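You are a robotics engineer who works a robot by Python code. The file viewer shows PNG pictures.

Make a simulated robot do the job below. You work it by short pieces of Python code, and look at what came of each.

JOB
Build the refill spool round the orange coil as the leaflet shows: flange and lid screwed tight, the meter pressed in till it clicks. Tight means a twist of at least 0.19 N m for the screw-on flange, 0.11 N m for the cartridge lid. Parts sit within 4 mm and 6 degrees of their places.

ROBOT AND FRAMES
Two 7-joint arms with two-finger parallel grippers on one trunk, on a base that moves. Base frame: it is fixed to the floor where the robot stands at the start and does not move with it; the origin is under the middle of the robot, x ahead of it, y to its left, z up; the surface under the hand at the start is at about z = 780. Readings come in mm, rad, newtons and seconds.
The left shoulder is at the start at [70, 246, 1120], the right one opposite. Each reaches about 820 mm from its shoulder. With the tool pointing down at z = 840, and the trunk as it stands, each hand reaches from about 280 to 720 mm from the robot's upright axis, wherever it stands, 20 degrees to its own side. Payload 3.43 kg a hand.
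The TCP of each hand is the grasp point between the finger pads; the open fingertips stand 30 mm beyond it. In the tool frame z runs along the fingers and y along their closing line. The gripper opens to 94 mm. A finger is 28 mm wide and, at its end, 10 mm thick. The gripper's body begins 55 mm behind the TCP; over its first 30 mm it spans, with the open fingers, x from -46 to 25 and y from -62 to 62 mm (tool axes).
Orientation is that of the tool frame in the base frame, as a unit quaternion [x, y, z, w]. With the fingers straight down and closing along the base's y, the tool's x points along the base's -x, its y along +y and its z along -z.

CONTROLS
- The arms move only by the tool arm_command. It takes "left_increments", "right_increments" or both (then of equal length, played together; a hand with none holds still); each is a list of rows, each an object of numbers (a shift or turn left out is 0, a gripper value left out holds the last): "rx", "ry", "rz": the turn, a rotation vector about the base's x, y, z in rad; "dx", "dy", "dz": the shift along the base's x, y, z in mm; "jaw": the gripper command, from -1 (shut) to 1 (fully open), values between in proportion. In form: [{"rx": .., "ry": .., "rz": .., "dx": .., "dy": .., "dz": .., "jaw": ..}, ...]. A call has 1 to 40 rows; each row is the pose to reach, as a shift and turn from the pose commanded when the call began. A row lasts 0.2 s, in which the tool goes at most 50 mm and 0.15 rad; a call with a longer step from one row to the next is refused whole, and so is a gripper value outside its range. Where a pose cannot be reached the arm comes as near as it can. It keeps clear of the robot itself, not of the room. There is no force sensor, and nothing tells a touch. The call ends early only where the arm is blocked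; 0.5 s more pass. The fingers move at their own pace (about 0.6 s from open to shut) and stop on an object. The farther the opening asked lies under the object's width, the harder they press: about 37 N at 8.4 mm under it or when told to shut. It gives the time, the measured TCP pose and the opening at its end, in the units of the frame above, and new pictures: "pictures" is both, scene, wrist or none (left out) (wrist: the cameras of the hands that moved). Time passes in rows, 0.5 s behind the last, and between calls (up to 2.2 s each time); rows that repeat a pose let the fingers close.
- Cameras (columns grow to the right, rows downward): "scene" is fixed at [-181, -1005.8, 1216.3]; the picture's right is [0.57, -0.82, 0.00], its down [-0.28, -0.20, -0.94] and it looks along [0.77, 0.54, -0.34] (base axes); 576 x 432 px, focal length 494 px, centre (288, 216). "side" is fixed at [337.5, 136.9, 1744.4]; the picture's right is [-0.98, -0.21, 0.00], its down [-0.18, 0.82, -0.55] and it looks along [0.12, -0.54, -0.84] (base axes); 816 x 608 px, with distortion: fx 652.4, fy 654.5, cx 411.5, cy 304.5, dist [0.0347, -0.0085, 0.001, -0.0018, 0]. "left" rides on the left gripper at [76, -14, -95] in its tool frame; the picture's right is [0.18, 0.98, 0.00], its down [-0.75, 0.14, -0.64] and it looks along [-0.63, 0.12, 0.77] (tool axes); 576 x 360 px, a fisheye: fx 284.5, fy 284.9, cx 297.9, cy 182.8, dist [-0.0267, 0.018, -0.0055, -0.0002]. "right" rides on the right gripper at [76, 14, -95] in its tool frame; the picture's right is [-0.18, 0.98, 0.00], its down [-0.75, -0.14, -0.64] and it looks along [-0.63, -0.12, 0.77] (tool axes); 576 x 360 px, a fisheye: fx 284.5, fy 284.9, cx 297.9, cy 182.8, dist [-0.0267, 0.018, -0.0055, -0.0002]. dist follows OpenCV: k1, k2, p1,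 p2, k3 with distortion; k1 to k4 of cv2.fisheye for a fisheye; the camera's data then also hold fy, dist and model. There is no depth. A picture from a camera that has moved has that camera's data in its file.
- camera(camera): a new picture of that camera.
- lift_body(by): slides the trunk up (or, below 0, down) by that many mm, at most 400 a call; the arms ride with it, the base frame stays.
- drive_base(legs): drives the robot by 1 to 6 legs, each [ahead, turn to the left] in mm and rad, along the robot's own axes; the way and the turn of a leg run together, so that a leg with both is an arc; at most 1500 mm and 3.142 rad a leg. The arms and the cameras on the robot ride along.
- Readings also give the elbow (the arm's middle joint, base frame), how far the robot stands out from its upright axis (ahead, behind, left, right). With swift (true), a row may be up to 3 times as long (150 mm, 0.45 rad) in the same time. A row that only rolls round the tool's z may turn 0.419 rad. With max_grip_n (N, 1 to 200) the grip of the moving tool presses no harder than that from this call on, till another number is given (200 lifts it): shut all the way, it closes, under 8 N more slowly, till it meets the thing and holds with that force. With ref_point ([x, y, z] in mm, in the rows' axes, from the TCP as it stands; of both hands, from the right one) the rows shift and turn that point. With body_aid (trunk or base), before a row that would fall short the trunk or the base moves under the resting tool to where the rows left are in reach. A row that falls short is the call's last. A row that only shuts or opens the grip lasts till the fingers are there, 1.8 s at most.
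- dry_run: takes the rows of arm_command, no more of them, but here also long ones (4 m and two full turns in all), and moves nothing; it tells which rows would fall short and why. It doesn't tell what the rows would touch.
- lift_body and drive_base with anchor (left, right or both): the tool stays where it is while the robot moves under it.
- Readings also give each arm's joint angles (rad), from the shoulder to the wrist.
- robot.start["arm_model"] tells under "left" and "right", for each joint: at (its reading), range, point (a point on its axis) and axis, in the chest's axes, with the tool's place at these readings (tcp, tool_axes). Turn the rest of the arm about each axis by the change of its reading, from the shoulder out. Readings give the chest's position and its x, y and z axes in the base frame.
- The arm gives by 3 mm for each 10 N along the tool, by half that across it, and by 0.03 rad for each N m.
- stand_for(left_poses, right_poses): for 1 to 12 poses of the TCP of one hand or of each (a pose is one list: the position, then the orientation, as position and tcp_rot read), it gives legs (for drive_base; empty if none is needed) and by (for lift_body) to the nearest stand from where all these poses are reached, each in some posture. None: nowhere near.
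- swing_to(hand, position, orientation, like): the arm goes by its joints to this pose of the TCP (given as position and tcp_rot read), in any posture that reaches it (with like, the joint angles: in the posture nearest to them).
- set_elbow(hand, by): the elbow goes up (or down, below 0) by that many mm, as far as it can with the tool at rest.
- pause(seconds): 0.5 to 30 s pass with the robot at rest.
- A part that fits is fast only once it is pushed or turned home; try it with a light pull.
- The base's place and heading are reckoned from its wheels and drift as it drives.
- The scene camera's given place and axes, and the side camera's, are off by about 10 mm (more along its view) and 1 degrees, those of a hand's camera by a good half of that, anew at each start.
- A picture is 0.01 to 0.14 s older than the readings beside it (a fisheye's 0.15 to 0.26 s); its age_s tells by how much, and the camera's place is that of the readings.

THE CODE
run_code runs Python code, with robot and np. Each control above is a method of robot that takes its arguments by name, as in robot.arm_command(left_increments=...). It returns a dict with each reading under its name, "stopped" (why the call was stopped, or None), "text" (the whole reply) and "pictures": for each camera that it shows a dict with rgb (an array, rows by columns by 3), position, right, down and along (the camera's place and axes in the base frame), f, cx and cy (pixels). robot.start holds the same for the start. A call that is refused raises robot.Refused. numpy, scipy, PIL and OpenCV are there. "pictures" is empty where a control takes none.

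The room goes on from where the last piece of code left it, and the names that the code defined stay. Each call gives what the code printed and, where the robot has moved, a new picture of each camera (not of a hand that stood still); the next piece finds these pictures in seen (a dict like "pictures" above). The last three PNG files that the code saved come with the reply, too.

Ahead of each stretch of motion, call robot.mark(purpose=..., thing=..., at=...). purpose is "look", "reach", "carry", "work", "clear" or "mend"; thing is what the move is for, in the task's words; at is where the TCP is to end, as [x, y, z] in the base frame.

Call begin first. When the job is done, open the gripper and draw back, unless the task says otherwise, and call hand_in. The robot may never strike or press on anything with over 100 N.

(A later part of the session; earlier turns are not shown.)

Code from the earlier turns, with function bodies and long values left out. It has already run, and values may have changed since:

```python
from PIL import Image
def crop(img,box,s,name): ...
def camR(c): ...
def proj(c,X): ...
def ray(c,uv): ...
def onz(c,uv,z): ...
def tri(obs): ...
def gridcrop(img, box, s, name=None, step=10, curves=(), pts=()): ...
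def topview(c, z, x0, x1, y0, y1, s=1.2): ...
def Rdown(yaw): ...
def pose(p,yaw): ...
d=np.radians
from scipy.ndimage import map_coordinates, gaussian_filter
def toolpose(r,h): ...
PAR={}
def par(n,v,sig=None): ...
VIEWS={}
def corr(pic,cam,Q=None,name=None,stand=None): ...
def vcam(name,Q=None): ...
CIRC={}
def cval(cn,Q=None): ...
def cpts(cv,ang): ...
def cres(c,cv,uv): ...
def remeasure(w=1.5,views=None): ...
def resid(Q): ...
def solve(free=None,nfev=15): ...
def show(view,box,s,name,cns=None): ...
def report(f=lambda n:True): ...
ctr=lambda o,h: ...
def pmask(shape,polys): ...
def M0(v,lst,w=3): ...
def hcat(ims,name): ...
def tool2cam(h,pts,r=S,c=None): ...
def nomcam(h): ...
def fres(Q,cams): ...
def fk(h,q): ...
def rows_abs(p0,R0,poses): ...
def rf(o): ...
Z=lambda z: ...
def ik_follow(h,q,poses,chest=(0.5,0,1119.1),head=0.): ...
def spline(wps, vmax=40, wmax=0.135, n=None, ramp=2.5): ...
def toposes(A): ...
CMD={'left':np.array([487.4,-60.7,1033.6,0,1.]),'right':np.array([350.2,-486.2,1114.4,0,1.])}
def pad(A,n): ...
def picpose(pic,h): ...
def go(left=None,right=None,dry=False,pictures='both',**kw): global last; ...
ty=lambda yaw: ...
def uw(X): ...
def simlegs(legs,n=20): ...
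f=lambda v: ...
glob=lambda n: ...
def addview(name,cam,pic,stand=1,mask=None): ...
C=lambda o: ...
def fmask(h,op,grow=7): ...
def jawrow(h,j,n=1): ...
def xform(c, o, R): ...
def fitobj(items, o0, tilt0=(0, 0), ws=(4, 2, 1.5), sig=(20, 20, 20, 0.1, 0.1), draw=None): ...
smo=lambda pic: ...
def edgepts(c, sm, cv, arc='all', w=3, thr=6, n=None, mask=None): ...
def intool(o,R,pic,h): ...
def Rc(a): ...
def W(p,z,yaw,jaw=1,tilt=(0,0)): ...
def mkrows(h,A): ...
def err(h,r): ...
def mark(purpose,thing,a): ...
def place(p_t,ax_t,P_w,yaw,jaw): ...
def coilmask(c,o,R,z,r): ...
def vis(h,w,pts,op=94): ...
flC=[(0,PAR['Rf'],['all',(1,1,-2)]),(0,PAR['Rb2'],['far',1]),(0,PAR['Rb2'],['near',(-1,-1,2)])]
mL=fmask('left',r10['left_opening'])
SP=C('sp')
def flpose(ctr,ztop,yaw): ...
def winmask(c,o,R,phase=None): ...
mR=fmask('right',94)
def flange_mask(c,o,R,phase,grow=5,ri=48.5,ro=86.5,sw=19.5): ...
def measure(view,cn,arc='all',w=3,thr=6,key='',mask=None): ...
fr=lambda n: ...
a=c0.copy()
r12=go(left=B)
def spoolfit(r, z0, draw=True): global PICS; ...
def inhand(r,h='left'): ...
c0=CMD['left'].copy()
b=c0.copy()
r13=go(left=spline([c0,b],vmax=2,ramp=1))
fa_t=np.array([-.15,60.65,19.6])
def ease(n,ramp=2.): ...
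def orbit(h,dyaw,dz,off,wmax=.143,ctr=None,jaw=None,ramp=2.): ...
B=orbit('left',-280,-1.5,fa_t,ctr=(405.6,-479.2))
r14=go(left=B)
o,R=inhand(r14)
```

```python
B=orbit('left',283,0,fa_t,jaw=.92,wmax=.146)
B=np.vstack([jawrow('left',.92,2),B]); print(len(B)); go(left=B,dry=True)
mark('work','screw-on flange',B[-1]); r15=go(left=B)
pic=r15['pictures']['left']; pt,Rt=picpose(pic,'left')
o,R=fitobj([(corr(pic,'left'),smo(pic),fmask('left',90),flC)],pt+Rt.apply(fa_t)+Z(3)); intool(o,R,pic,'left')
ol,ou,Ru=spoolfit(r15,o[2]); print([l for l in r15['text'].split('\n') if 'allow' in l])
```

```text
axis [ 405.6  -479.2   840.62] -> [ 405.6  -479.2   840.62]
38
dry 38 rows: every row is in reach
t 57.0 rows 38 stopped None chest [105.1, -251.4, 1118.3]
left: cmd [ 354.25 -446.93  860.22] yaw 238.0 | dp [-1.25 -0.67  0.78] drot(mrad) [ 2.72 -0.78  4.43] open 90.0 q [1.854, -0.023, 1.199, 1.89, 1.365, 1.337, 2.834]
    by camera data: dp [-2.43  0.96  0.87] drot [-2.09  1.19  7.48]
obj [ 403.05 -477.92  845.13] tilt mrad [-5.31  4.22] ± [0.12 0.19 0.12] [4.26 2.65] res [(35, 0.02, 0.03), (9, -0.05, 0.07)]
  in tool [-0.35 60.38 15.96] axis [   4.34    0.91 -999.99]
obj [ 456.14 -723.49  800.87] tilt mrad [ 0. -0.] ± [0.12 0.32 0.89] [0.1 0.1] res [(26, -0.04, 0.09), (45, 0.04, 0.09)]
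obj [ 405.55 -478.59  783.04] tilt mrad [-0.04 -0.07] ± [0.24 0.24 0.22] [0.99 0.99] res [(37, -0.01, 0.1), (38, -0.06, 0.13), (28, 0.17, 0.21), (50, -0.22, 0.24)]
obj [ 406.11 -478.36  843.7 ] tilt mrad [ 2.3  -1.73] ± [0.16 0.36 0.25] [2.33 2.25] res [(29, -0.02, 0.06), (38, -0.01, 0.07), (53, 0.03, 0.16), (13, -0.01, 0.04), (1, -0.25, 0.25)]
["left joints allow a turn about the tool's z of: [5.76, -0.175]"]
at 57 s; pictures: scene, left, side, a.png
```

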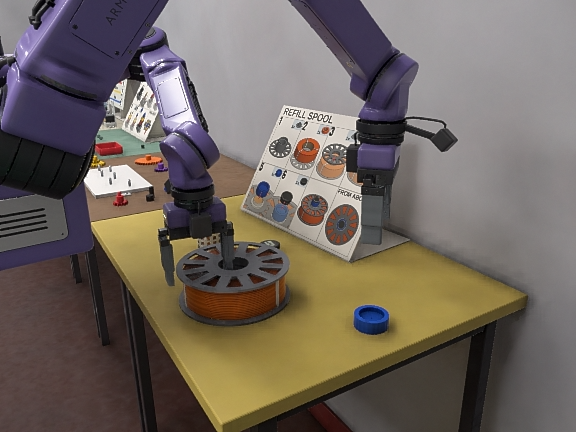

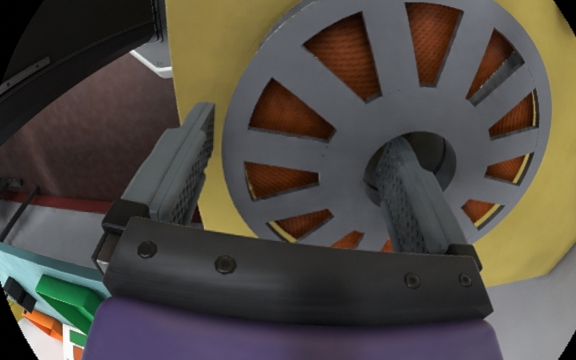

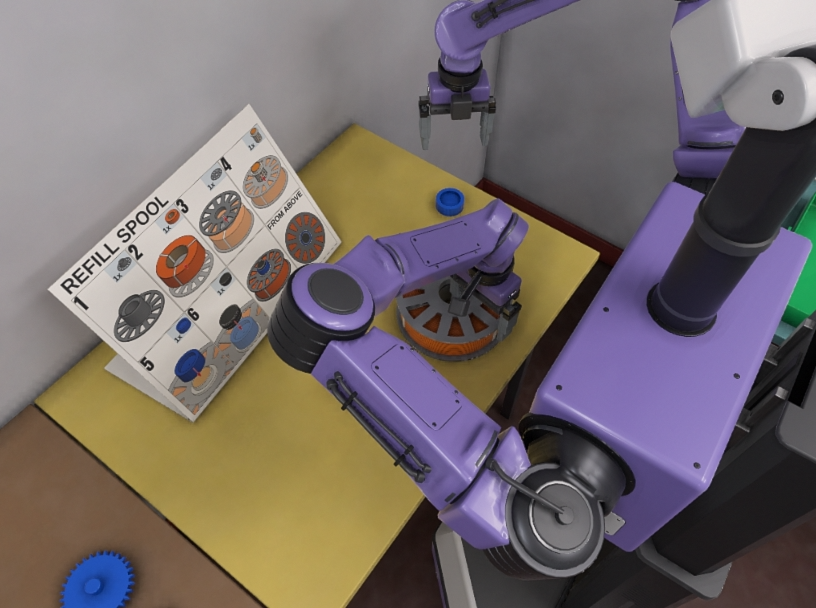

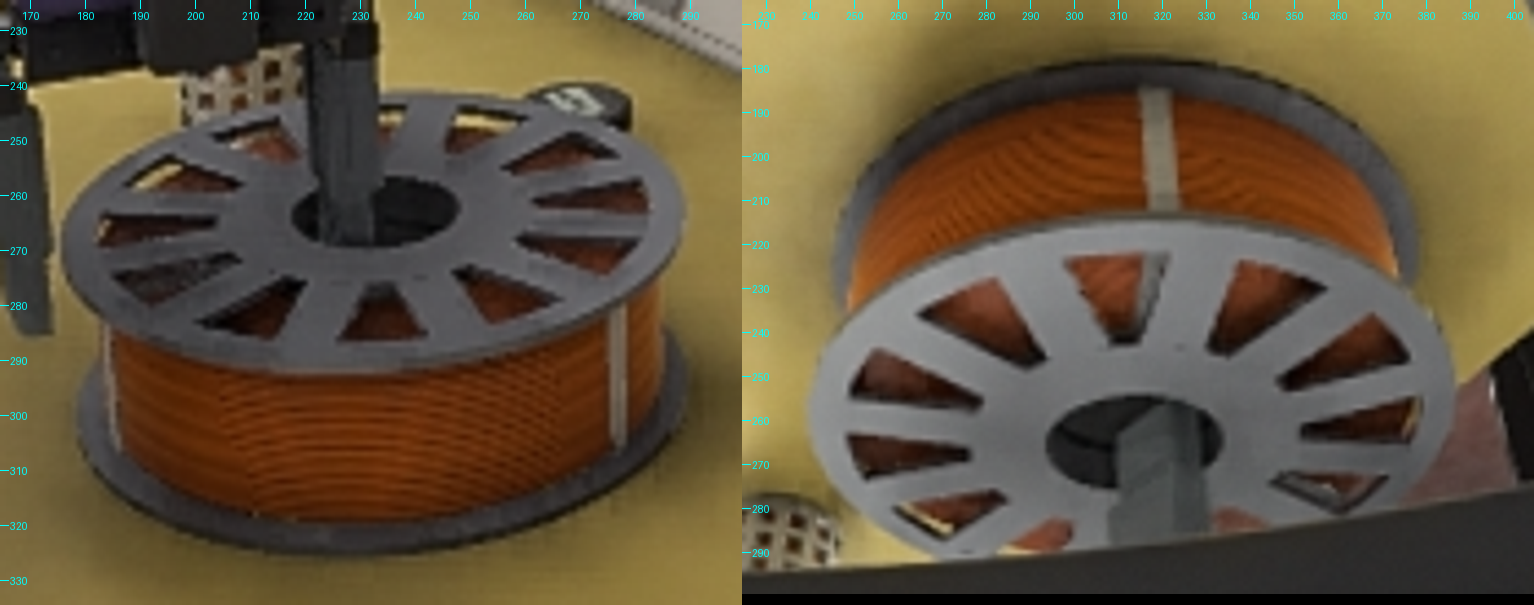

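```python
def strap(pics=None,ctr=None):
    out=[]
    for k,rng in(('scene',(-215,-70)),('right',(-140,-20)),('side',(25,165))):
        pic=(pics or PICS)[k]; c=corr(pic,k); a=np.radians(np.arange(rng[0],rng[1],.1)); v=0
        for z in(792,797,802,807):
            uv=proj(c,cpts((*(ctr if ctr is not None else C('co2'))[:2],z,89),a)); f=pic['rgb'].astype(float)
            s=np.stack([map_coordinates(f[...,i],[uv[:,1],uv[:,0]],order=1) for i in range(3)],1); v=v+s[:,2]/(s[:,0]+1)/4
        m=v>.6; from scipy.ndimage import label
        L,n=label(m); out.append((k,[round(float(np.degrees(a[L==i]).mean()),1) for i in range(1,n+1) if 20<(L==i).sum()<120]))
    print('straps',out)
strap()
r16=go(left=jawrow('left',-1),pictures='wrist')
fa_t=np.array([-.2,60.65,16.])
B=orbit('left',-170,-1.55,fa_t,ctr=(405.7,-479.0)); B[:,2]-=np.minimum(np.arange(1,len(B)+1)/3,1)*2.0
mark('work','screw-on flange',B[-1]); r17=go(left=B)
o,R=inhand(r17); ol,ou,Ru=spoolfit(r17,o[2]); strap()
```

```text
straps [('scene', [-212.1, -85.0]), ('right', [-86.9]), ('side', [30.0])]
t 58.0 rows 1 stopped None chest [105.0, -251.3, 1118.3]
left: cmd [ 354.25 -446.93  860.22] yaw 238.0 | dp [-1.55 -0.87  0.78] drot(mrad) [ 0.97 -1.75  4.43] open 72.9 q [1.854, -0.024, 1.199, 1.89, 1.363, 1.337, 2.836]
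    by camera data: dp [-2.72  0.77  0.83] drot [-3.05  0.84  7.24]
axis [ 405.57 -479.24  844.22] -> [ 405.7  -479.    842.67]
t 63.0 rows 23 stopped None chest [104.6, -253.1, 1118.4]
left: cmd [ 461.86 -501.91  856.67] yaw 68.0 | dp [-1.16  1.81  0.93] drot(mrad) [-1.12  1.66 -3.05] open 72.9 q [1.854, -0.086, 1.091, 1.484, 1.566, 1.319, -0.543]
    by camera data: dp [-0.7   0.63  1.03] drot [ 1.78  2.49 -1.5 ]
obj [ 405.2  -479.3   842.59] tilt mrad [ 0.44 -0.43] ± [4.41 5.69 7.96] [39.5  42.66] res [(28, -0.0, 0.07)]
  in tool [ 0.68 60.07 15.29] axis [  -0.14    3.21 -999.99]
obj [ 455.96 -722.46  801.18] tilt mrad [0. 0.] ± [0.12 0.33 0.9 ] [0.1 0.1] res [(26, -0.02, 0.05), (45, 0.06, 0.11)]
obj [ 405.25 -477.91  783.14] tilt mrad [-0.02 -0.02] ± [0.24 0.25 0.22] [0.99 0.99] res [(31, 0.02, 0.07), (38, -0.04, 0.1), (31, 0.18, 0.2), (50, -0.2, 0.23)]
obj [ 405.11 -478.06  842.21] tilt mrad [ 2.64 -0.95] ± [0.28 0.39 0.27] [2.27 2.91] res [(23, 0.01, 0.03), (38, -0.01, 0.08), (49, -0.05, 0.12), (1, -0.03, 0.03)]
straps [('scene', [-213.8, -86.0]), ('right', [-87.4]), ('side', [30.0])]
at 63 s; pictures: scene, left, side, a.png
```

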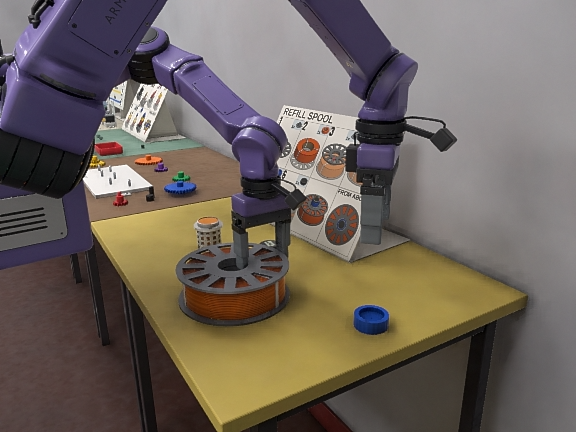

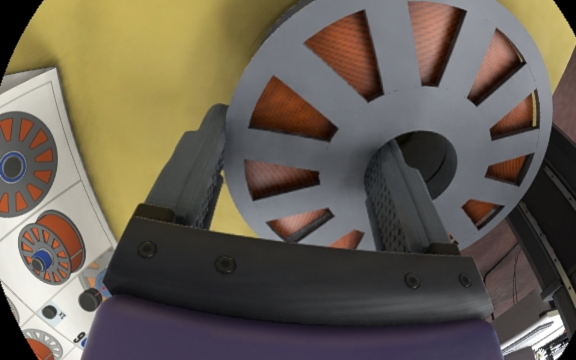

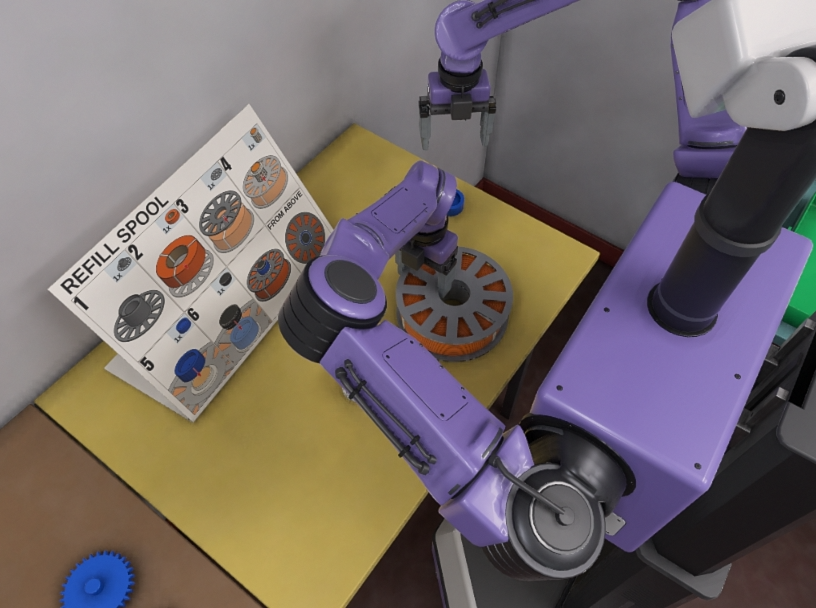

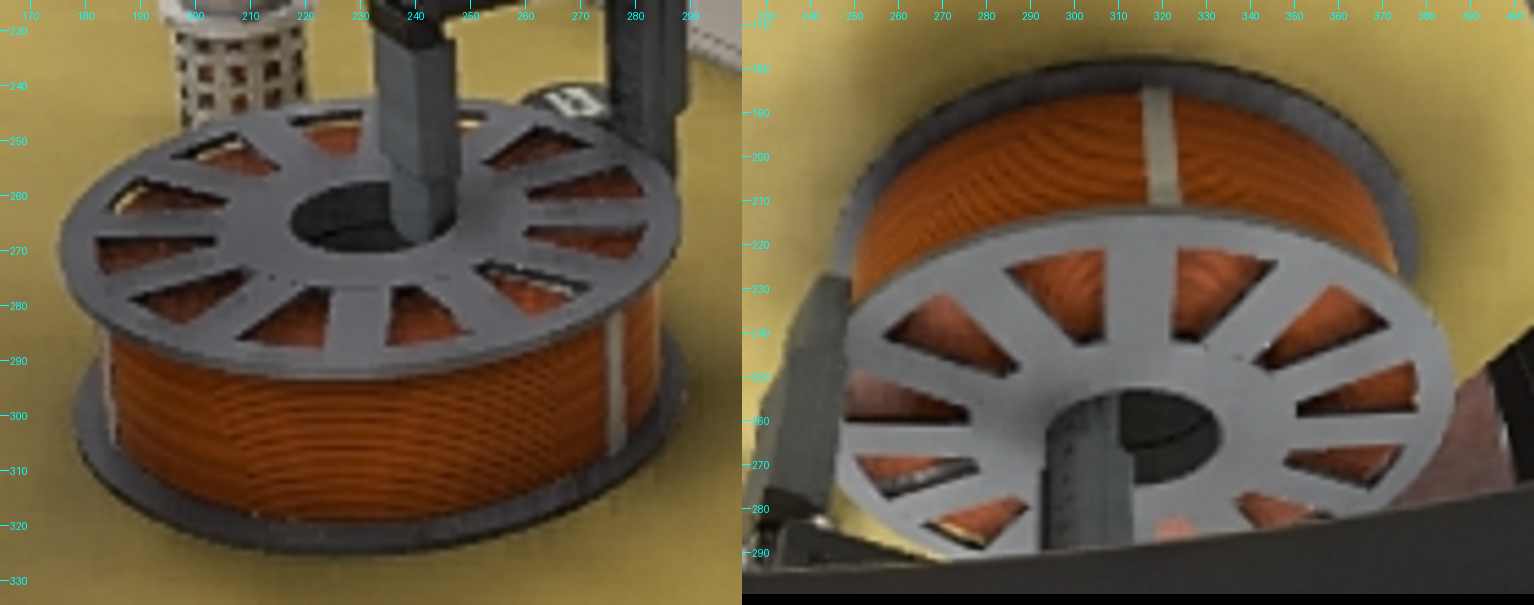

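```python
B=orbit('left',-130,-1.3,fa_t,ctr=(405.7,-479.0)); B[:,2]-=np.minimum(np.arange(1,len(B)+1)/3,1)*1.2
go(left=B,dry=True)
mark('work','screw-on flange',B[-1]); r18=go(left=B)
o,R=inhand(r18); ol,ou,Ru=spoolfit(r18,o[2]); strap()
```

```text
axis [ 405.7  -479.    840.67] -> [ 405.7  -479.    839.37]
dry 18 rows: every row is in reach
t 67.0 rows 18 stopped None chest [104.6, -251.3, 1122.0]
left: cmd [ 352.06 -507.3   854.17] yaw -62.0 | dp [ 0.64 -0.4   3.73] drot(mrad) [-4.12 -6.86  8.81] open 72.8 q [1.873, -0.225, 1.161, 1.623, 1.508, 1.292, -2.489]
    by camera data: dp [-0.28 -0.06  3.04] drot [-2.17 -7.82 10.09]
obj [ 405.28 -478.05  841.23] tilt mrad [-1.16 -5.8 ] ± [1.83 0.09 2.11] [ 8.53 10.07] res [(22, 0.0, 0.02), (28, -0.02, 0.09)]
  in tool [ 0.23 60.91 16.34] axis [   -1.82     1.32 -1000.  ]
obj [ 456.63 -724.05  799.8 ] tilt mrad [ 0. -0.] ± [0.12 0.33 0.89] [0.1 0.1] res [(26, -0.06, 0.08), (45, 0.04, 0.1)]
obj [ 404.99 -478.84  783.28] tilt mrad [-0.2   0.08] ± [0.23 0.25 0.21] [0.99 0.99] res [(32, 0.09, 0.12), (38, 0.02, 0.14), (27, 0.1, 0.2), (50, -0.25, 0.27)]
obj [ 405.11 -478.79  841.19] tilt mrad [3.29 1.3 ] ± [0.19 0.39 0.27] [2.31 2.36] res [(20, -0.04, 0.05), (32, -0.01, 0.11), (40, -0.03, 0.2), (13, -0.05, 0.24)]
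straps [('scene', [-124.9]), ('right', [-128.6]), ('side', [159.7])]
at 67 s; pictures: scene, left, side, a.png
```

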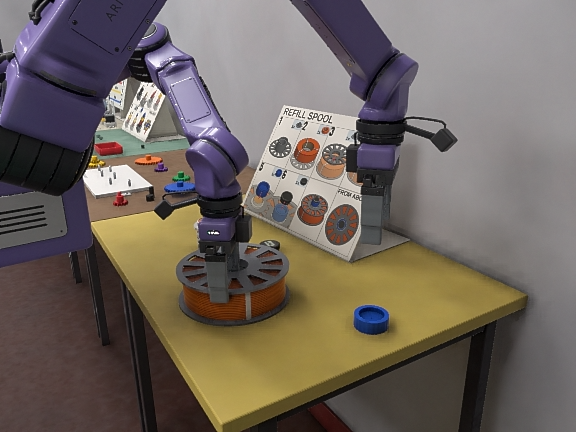

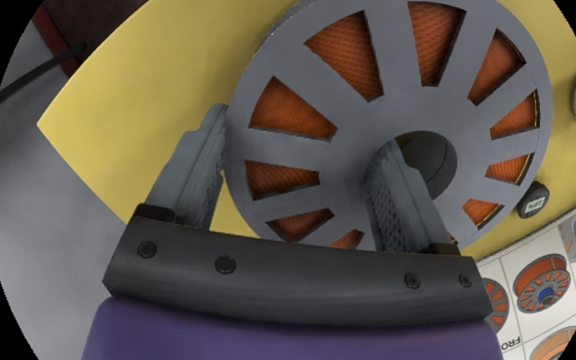

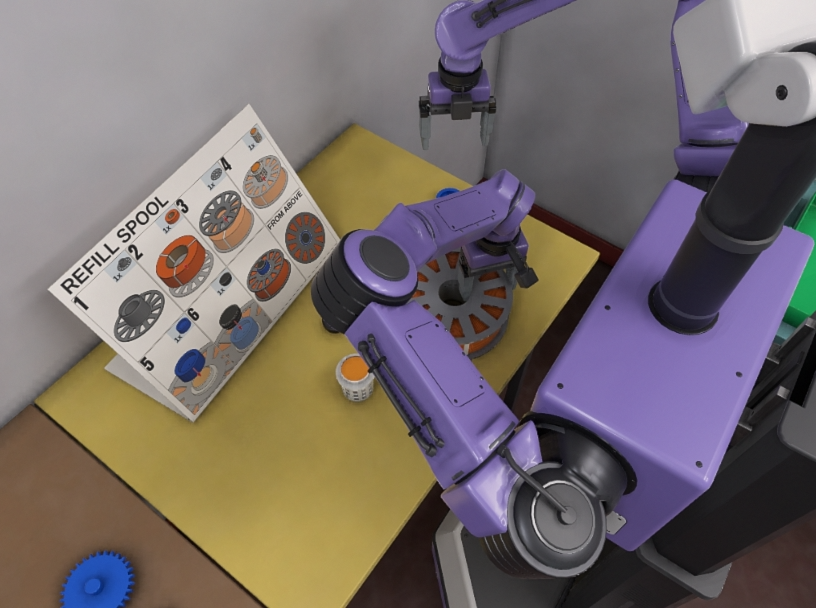

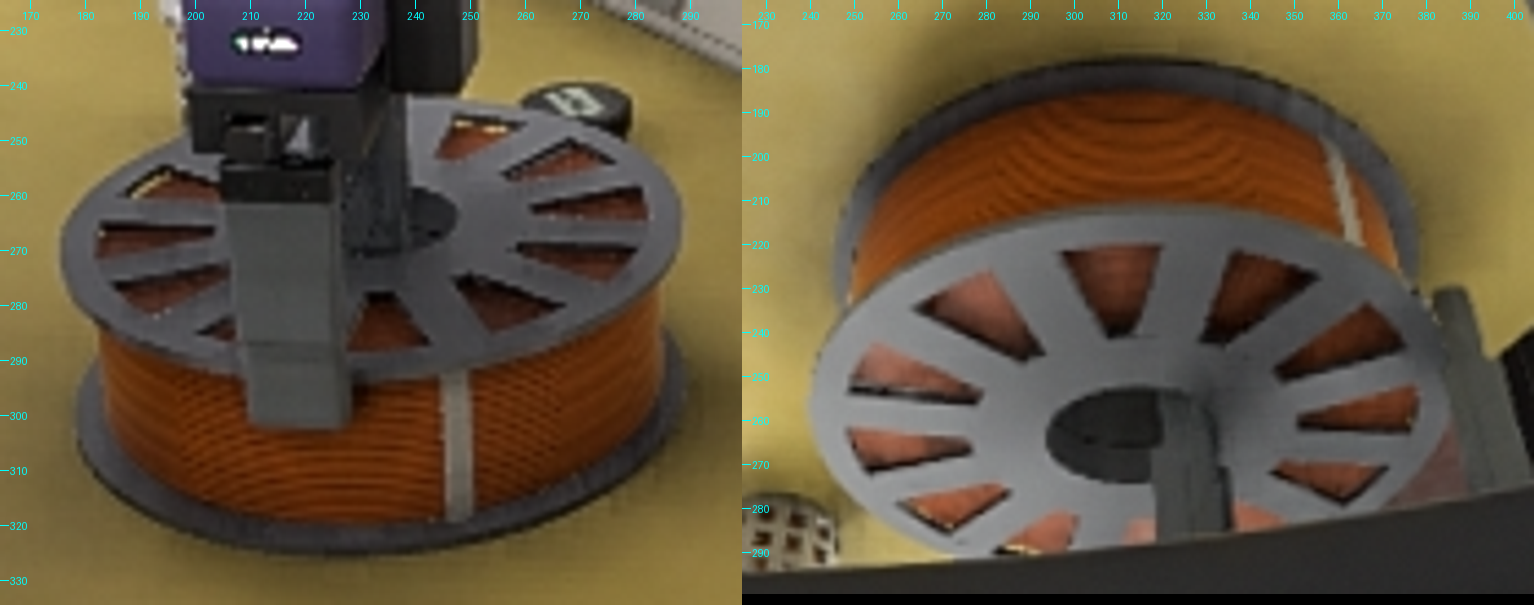

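```python
def spokes(pic,k,o):
    c=corr(pic,k); a=np.radians(np.arange(-170,10,.2)); z=0
    for r in(65,70,75,80):
        uv=proj(c,cpts((o[0],o[1],o[2],r),a)); f=pic['rgb'].astype(float)
        s=np.stack([map_coordinates(f[...,i],[uv[:,1],uv[:,0]],order=1) for i in range(3)],1); v=(s[:,0]-s[:,2])/(s.sum(1)+1)
        sel=(a>d(-140))&(a<d(-20)); z=z+(v*np.exp(12j*a))[sel].sum()
    return np.degrees(np.angle(z))/12
P18=PICS; print('window phase',spokes(PICS['right'],'right',ou),spokes(PICS['scene'],'scene',ou))
c0=CMD['left'].copy(); B=orbit('left',-5,0,fa_t,wmax=.025,ramp=1); B[:,2]-=5
pre=np.array([c0]*2); pre[:,2]-=[2.5,5]
B=np.vstack([pre,B]); mark('work','screw-on flange',B[-1]); r19=go(left=B)
o,R=inhand(r19); ol,ou,Ru=spoolfit(r19,o[2]); strap(); print('window phase',spokes(PICS['right'],'right',ou),spokes(PICS['scene'],'scene',ou))
```

```text
window phase 14.14518194630375 12.360676453837444
axis [ 405.7  -479.    838.17] -> [ 405.7  -479.    838.17]
t 68.7 rows 7 stopped None chest [104.1, -250.8, 1122.1]
left: cmd [ 349.79 -502.51  849.17] yaw -67.0 | dp [-0.09 -2.49  6.83] drot(mrad) [ -2.18 -10.55  23.33] open 72.8 q [1.878, -0.222, 1.159, 1.641, 1.503, 1.288, -2.545]
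    by camera data: dp [ 0.08 -1.67  7.12] drot [ -6.13 -11.22  24.54]
obj [ 405.52 -478.9   840.25] tilt mrad [-1.69 -4.93] ± [1.77 0.18 2.02] [ 7.69 10.01] res [(23, 0.0, 0.02), (28, 0.0, 0.08)]
  in tool [ 0.2  61.   16.51] axis [  -6.55    4.02 -999.97]
obj [ 456.75 -723.89  799.46] tilt mrad [ 0. -0.] ± [0.12 0.33 0.9 ] [0.1 0.1] res [(26, -0.03, 0.1), (45, 0.08, 0.12)]
obj [ 405.22 -478.76  783.1 ] tilt mrad [-0.04 -0.09] ± [0.23 0.25 0.21] [0.99 0.99] res [(32, 0.03, 0.11), (38, -0.01, 0.12), (32, 0.13, 0.23), (50, -0.24, 0.26)]
obj [ 405.06 -479.06  841.21] tilt mrad [ 3.16 -0.08] ± [0.18 0.37 0.27] [2.34 2.32] res [(20, -0.02, 0.03), (31, 0.03, 0.04), (50, -0.01, 0.15), (13, -0.03, 0.04)]
straps [('scene', [-129.0]), ('right', [-134.2]), ('side', [159.7])]
window phase 10.14417538654043 8.025877168302511
at 69 s; pictures: scene, left, side, a.png
```

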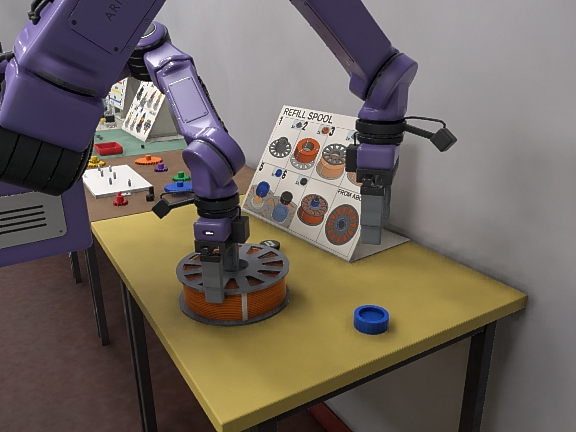

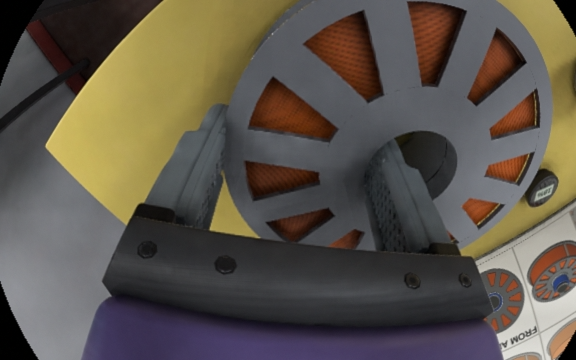

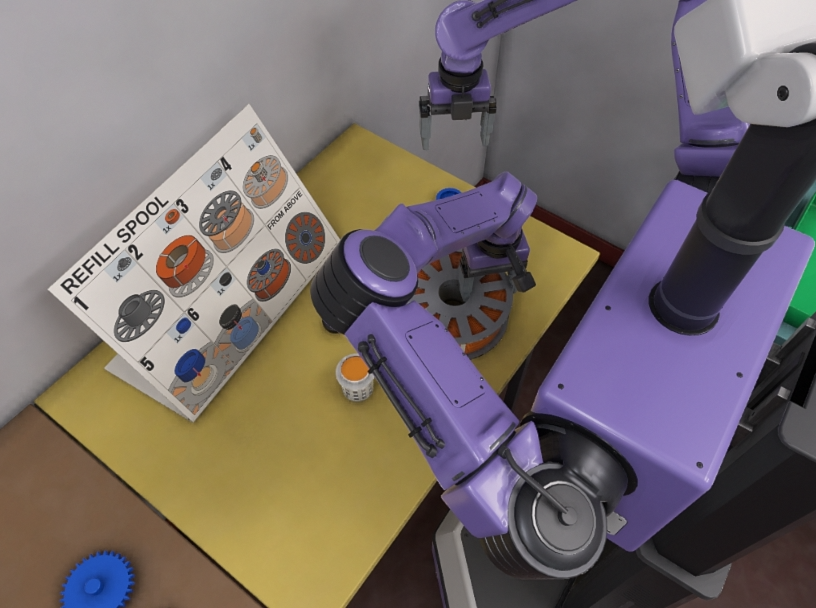

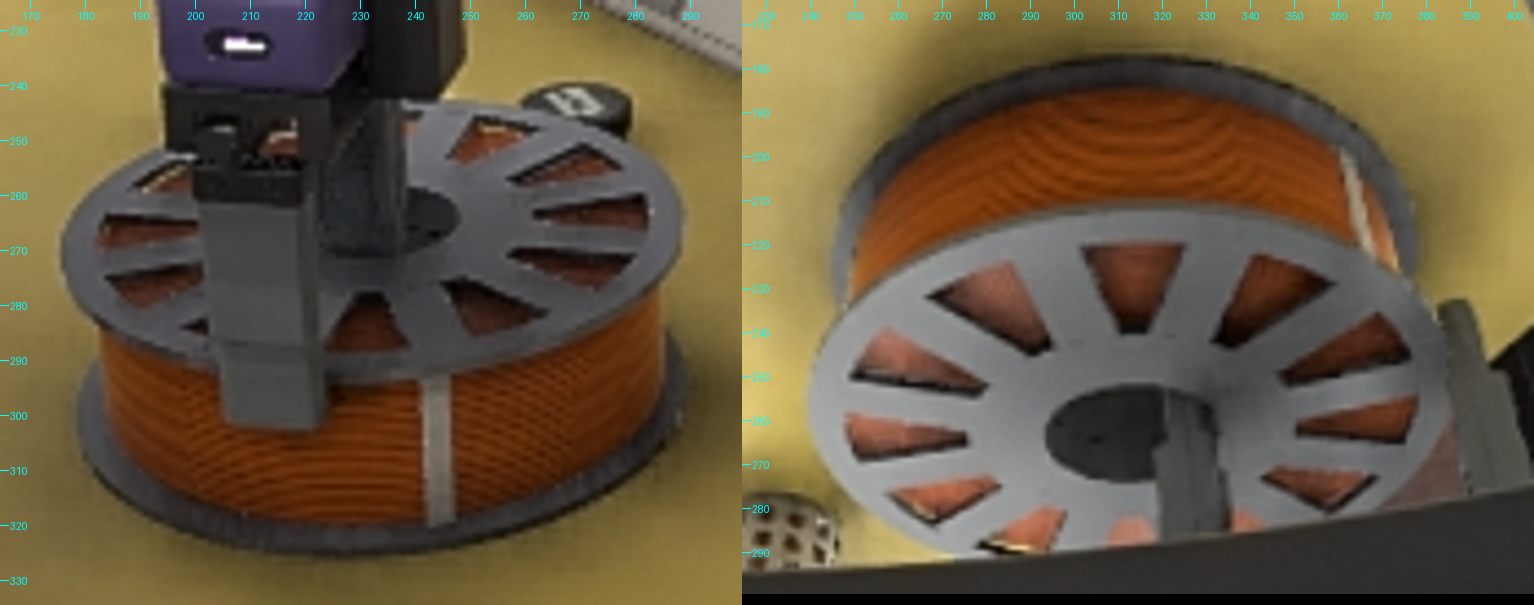

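```python
par('Hcolb',55,3); par('Rn2',23.5,2); par('Rbd',25.5,2); PAR['Hcol']=60
CIRC.update(cart_colb=('cart',['tab','Hcolb'],'Rcol'),cart_neck=('cart',['tab','Hc'],'Rn2'),cart_neckb=('cart',['tab','Hcol'],'Rn2'))
def cyl_sil(c,x,y,r,z0,z1):
    v=np.array([x,y])-c['position'][:2]; D=np.linalg.norm(v); a0=np.arctan2(-v[1],-v[0]); da=np.arccos(r/D)
    return np.vstack([proj(c,np.c_[np.full(15,x+r*np.cos(a0+s*da)),np.full(15,y+r*np.sin(a0+s*da)),np.linspace(z0,z1,15)]) for s in(-1,1)])
def showcart(v,box,s):
    c=vcam(v); cv=[np.vstack([proj(c,cpts(cval(k),np.linspace(0,6.283,60))) for k in('cart_top','cart_neck','cart_col','cart_colb','cart_bot')]+[cyl_sil(c,PAR['cart.x'],PAR['cart.y'],PAR['Rbd'],785,832)])]
    return gridcrop(VIEWS[v]['pic']['rgb'],box,s,step=10,curves=cv)
hcat([showcart('left9',(470,240,555,335),9),showcart('left2',(460,110,530,185),10)],'a.png')
hcat([showcart('right1',(360,0,460,55),7),showcart('scene0',(188,210,228,258),18)],'b.png')
hcat([gridcrop(VIEWS['left9']['pic']['rgb'],(470,240,555,335),9),gridcrop(VIEWS['left2']['pic']['rgb'],(460,110,530,185),10)],'c.png')
```

```text
at 69 s; pictures: a.png, b.png, c.png
```

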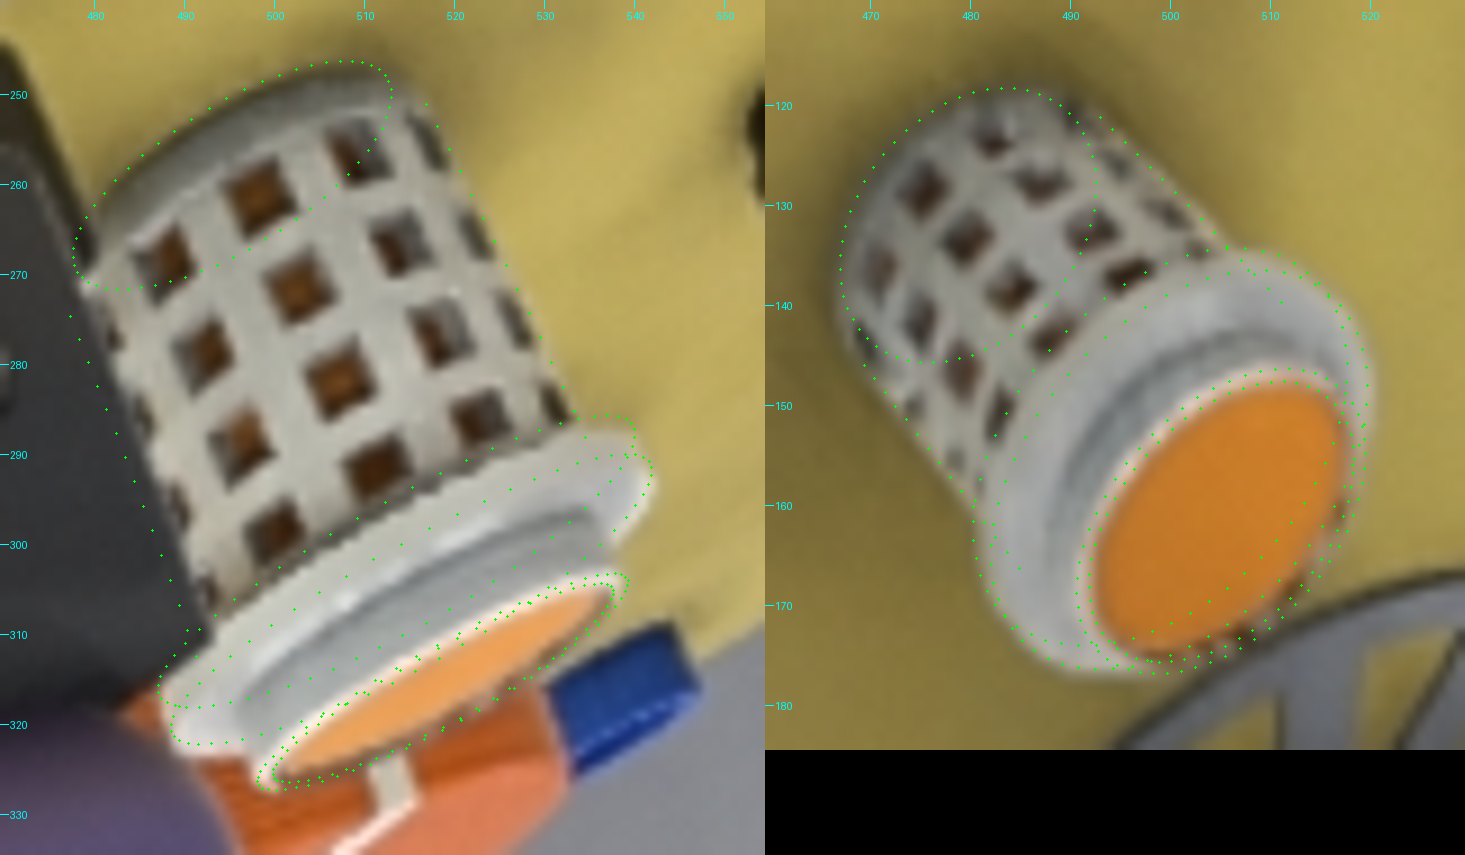

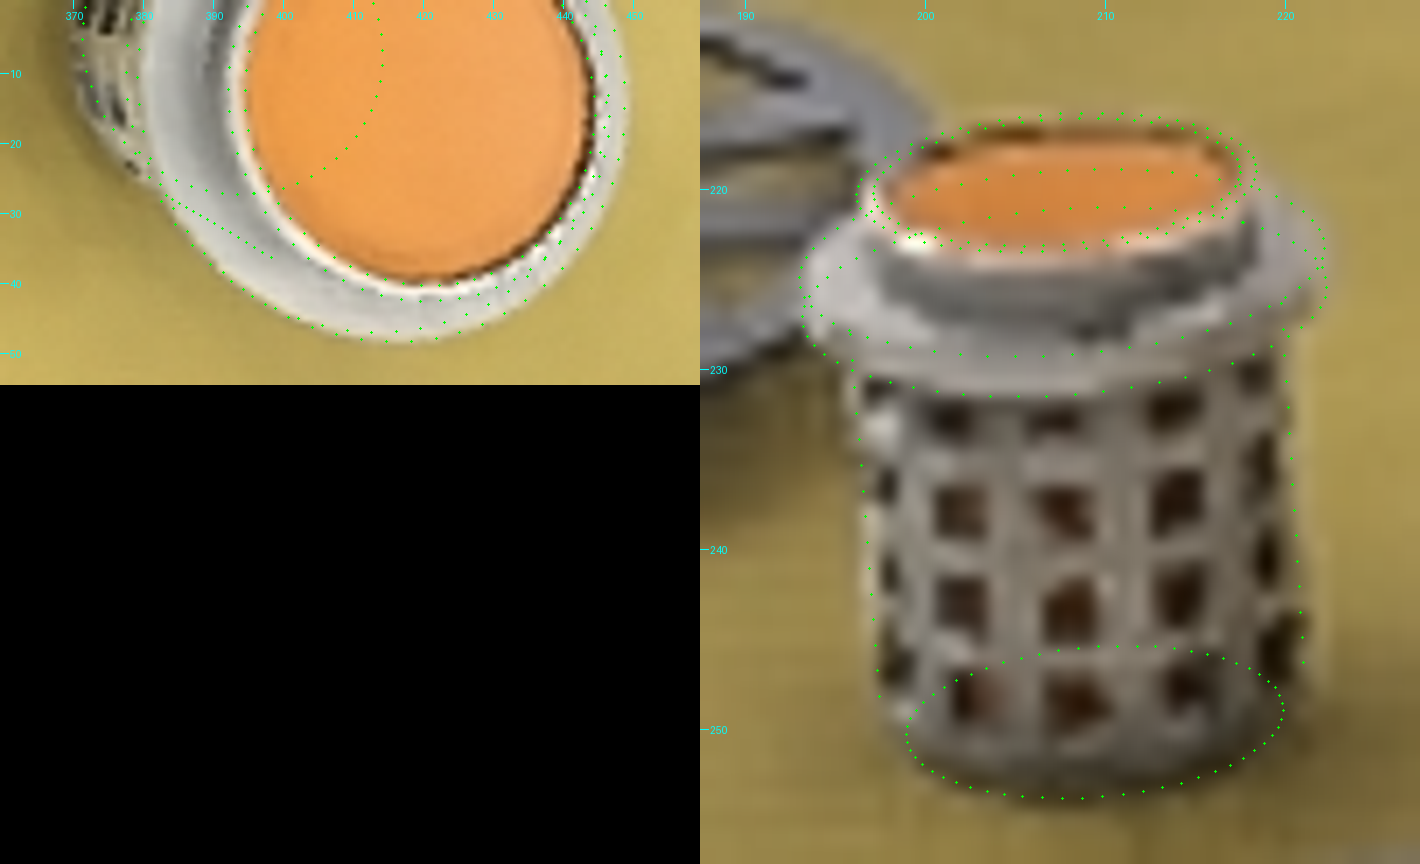

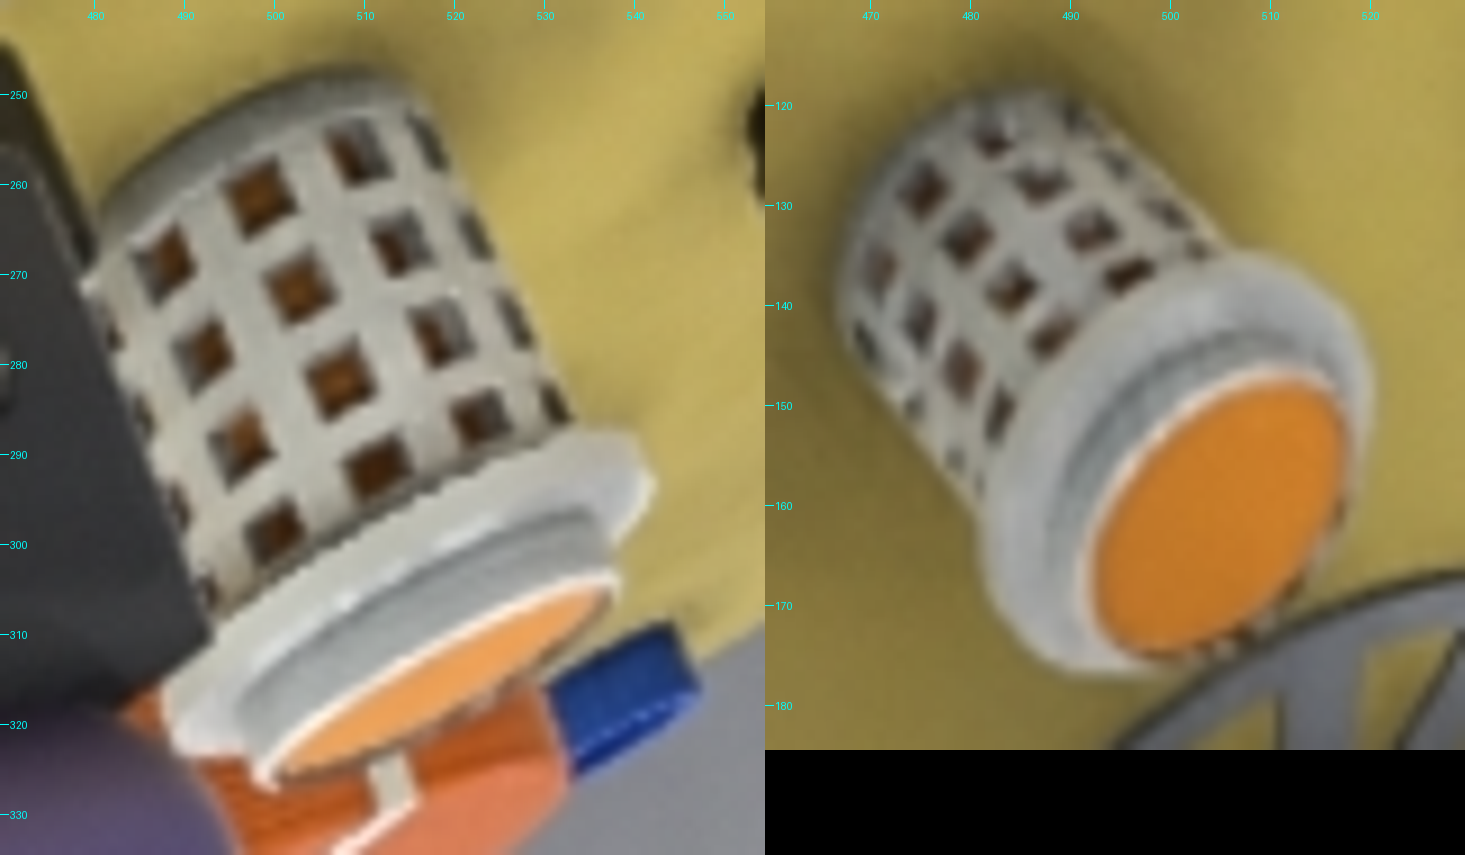

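```python
c0=CMD['left'].copy()
u=orbit('left',1.1,6.0,fa_t,wmax=.011,ramp=1); uo=u[-1].copy(); uo[4]=.92
up=uo.copy(); up[2]+=42
wc=W(C('cart'),869.8,-25,.5)
path=spline([uo,up,W((470,-375),915,-38,.6),W(C('cart'),897,-25,.5),wc],vmax=30,ramp=2.5)
k=int(np.argmax(path[:,2]>893))+1
A1=np.vstack([u,[uo,uo],path]); go(left=A1,dry=True); print(len(u),k,path[:,:3].round())
```

```text
axis [ 405.7  -479.    833.17] -> [ 405.7  -479.    839.17]
dry 19 rows: every row is in reach
2 3 [[ 350. -504.  861.]
 [ 350. -504.  877.]
 [ 354. -499.  902.]
 [ 373. -480.  908.]
 [ 392. -460.  910.]
 [ 411. -440.  912.]
 [ 430. -420.  914.]
 [ 448. -400.  915.]
 [ 467. -379.  915.]
 [ 484. -357.  914.]
 [ 501. -336.  912.]
 [ 518. -314.  907.]
 [ 529. -299.  892.]
 [ 529. -299.  875.]
 [ 529. -299.  870.]]
at 69 s; pictures: scene, side
```

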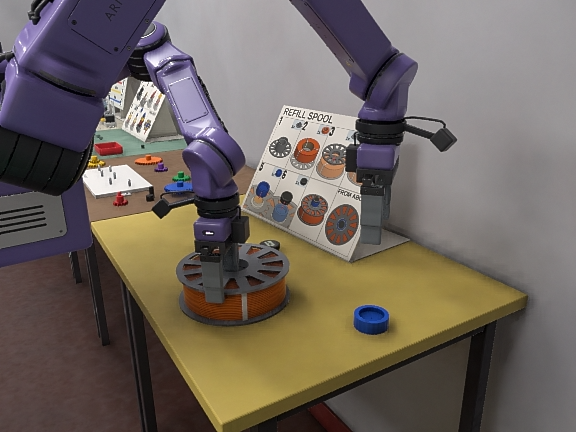

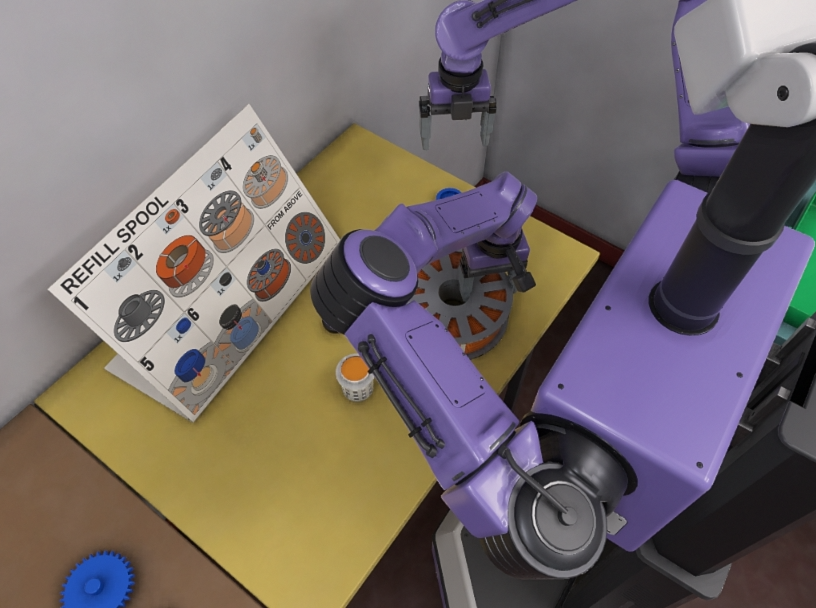

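```python
up=uo.copy(); up[2]=895
A1=np.vstack([u,[uo,uo],spline([uo,up],vmax=22,ramp=1.5)])
mark('clear','screw-on flange',up); r20=go(left=A1,pictures='wrist')
A2=spline([up,W((440,-408),912,-45,.6),W(C('cart'),897,-25,.5),wc],vmax=32,ramp=2.5)
mark('reach','cartridge',wc); r21=go(left=A2)
Image.fromarray(r20['pictures']['left']['rgb']).resize((1152,720),Image.BICUBIC).save('a.png')
```

```text
t 71.0 rows 8 stopped None chest [104.9, -251.4, 1122.0]
left: cmd [ 350.25 -503.58  895.  ] yaw -65.9 | dp [ 0.85  0.48 -0.1 ] drot(mrad) [ 0.    0.   -4.76] open 89.6 q [1.939, -0.182, 1.225, 1.665, 1.543, 1.356, -2.599]
    by camera data: dp [-1.03  0.54 -0.7 ] drot [-0.1   2.34 -1.7 ]
t 73.8 rows 12 stopped None chest [104.9, -251.8, 1120.9]
left: cmd [ 529.32 -298.92  869.8 ] yaw -25.0 | dp [ 1.98  0.52 -0.5 ] drot(mrad) [ 1.95 -0.43  0.73] open 70.9 q [2.046, 0.583, 0.901, 2.065, 1.421, 1.243, -2.255]
    by camera data: dp [-0.92  1.62  0.88] drot [ 1.19 -2.66  0.2 ]
at 74 s; pictures: scene, left, side, a.png
```

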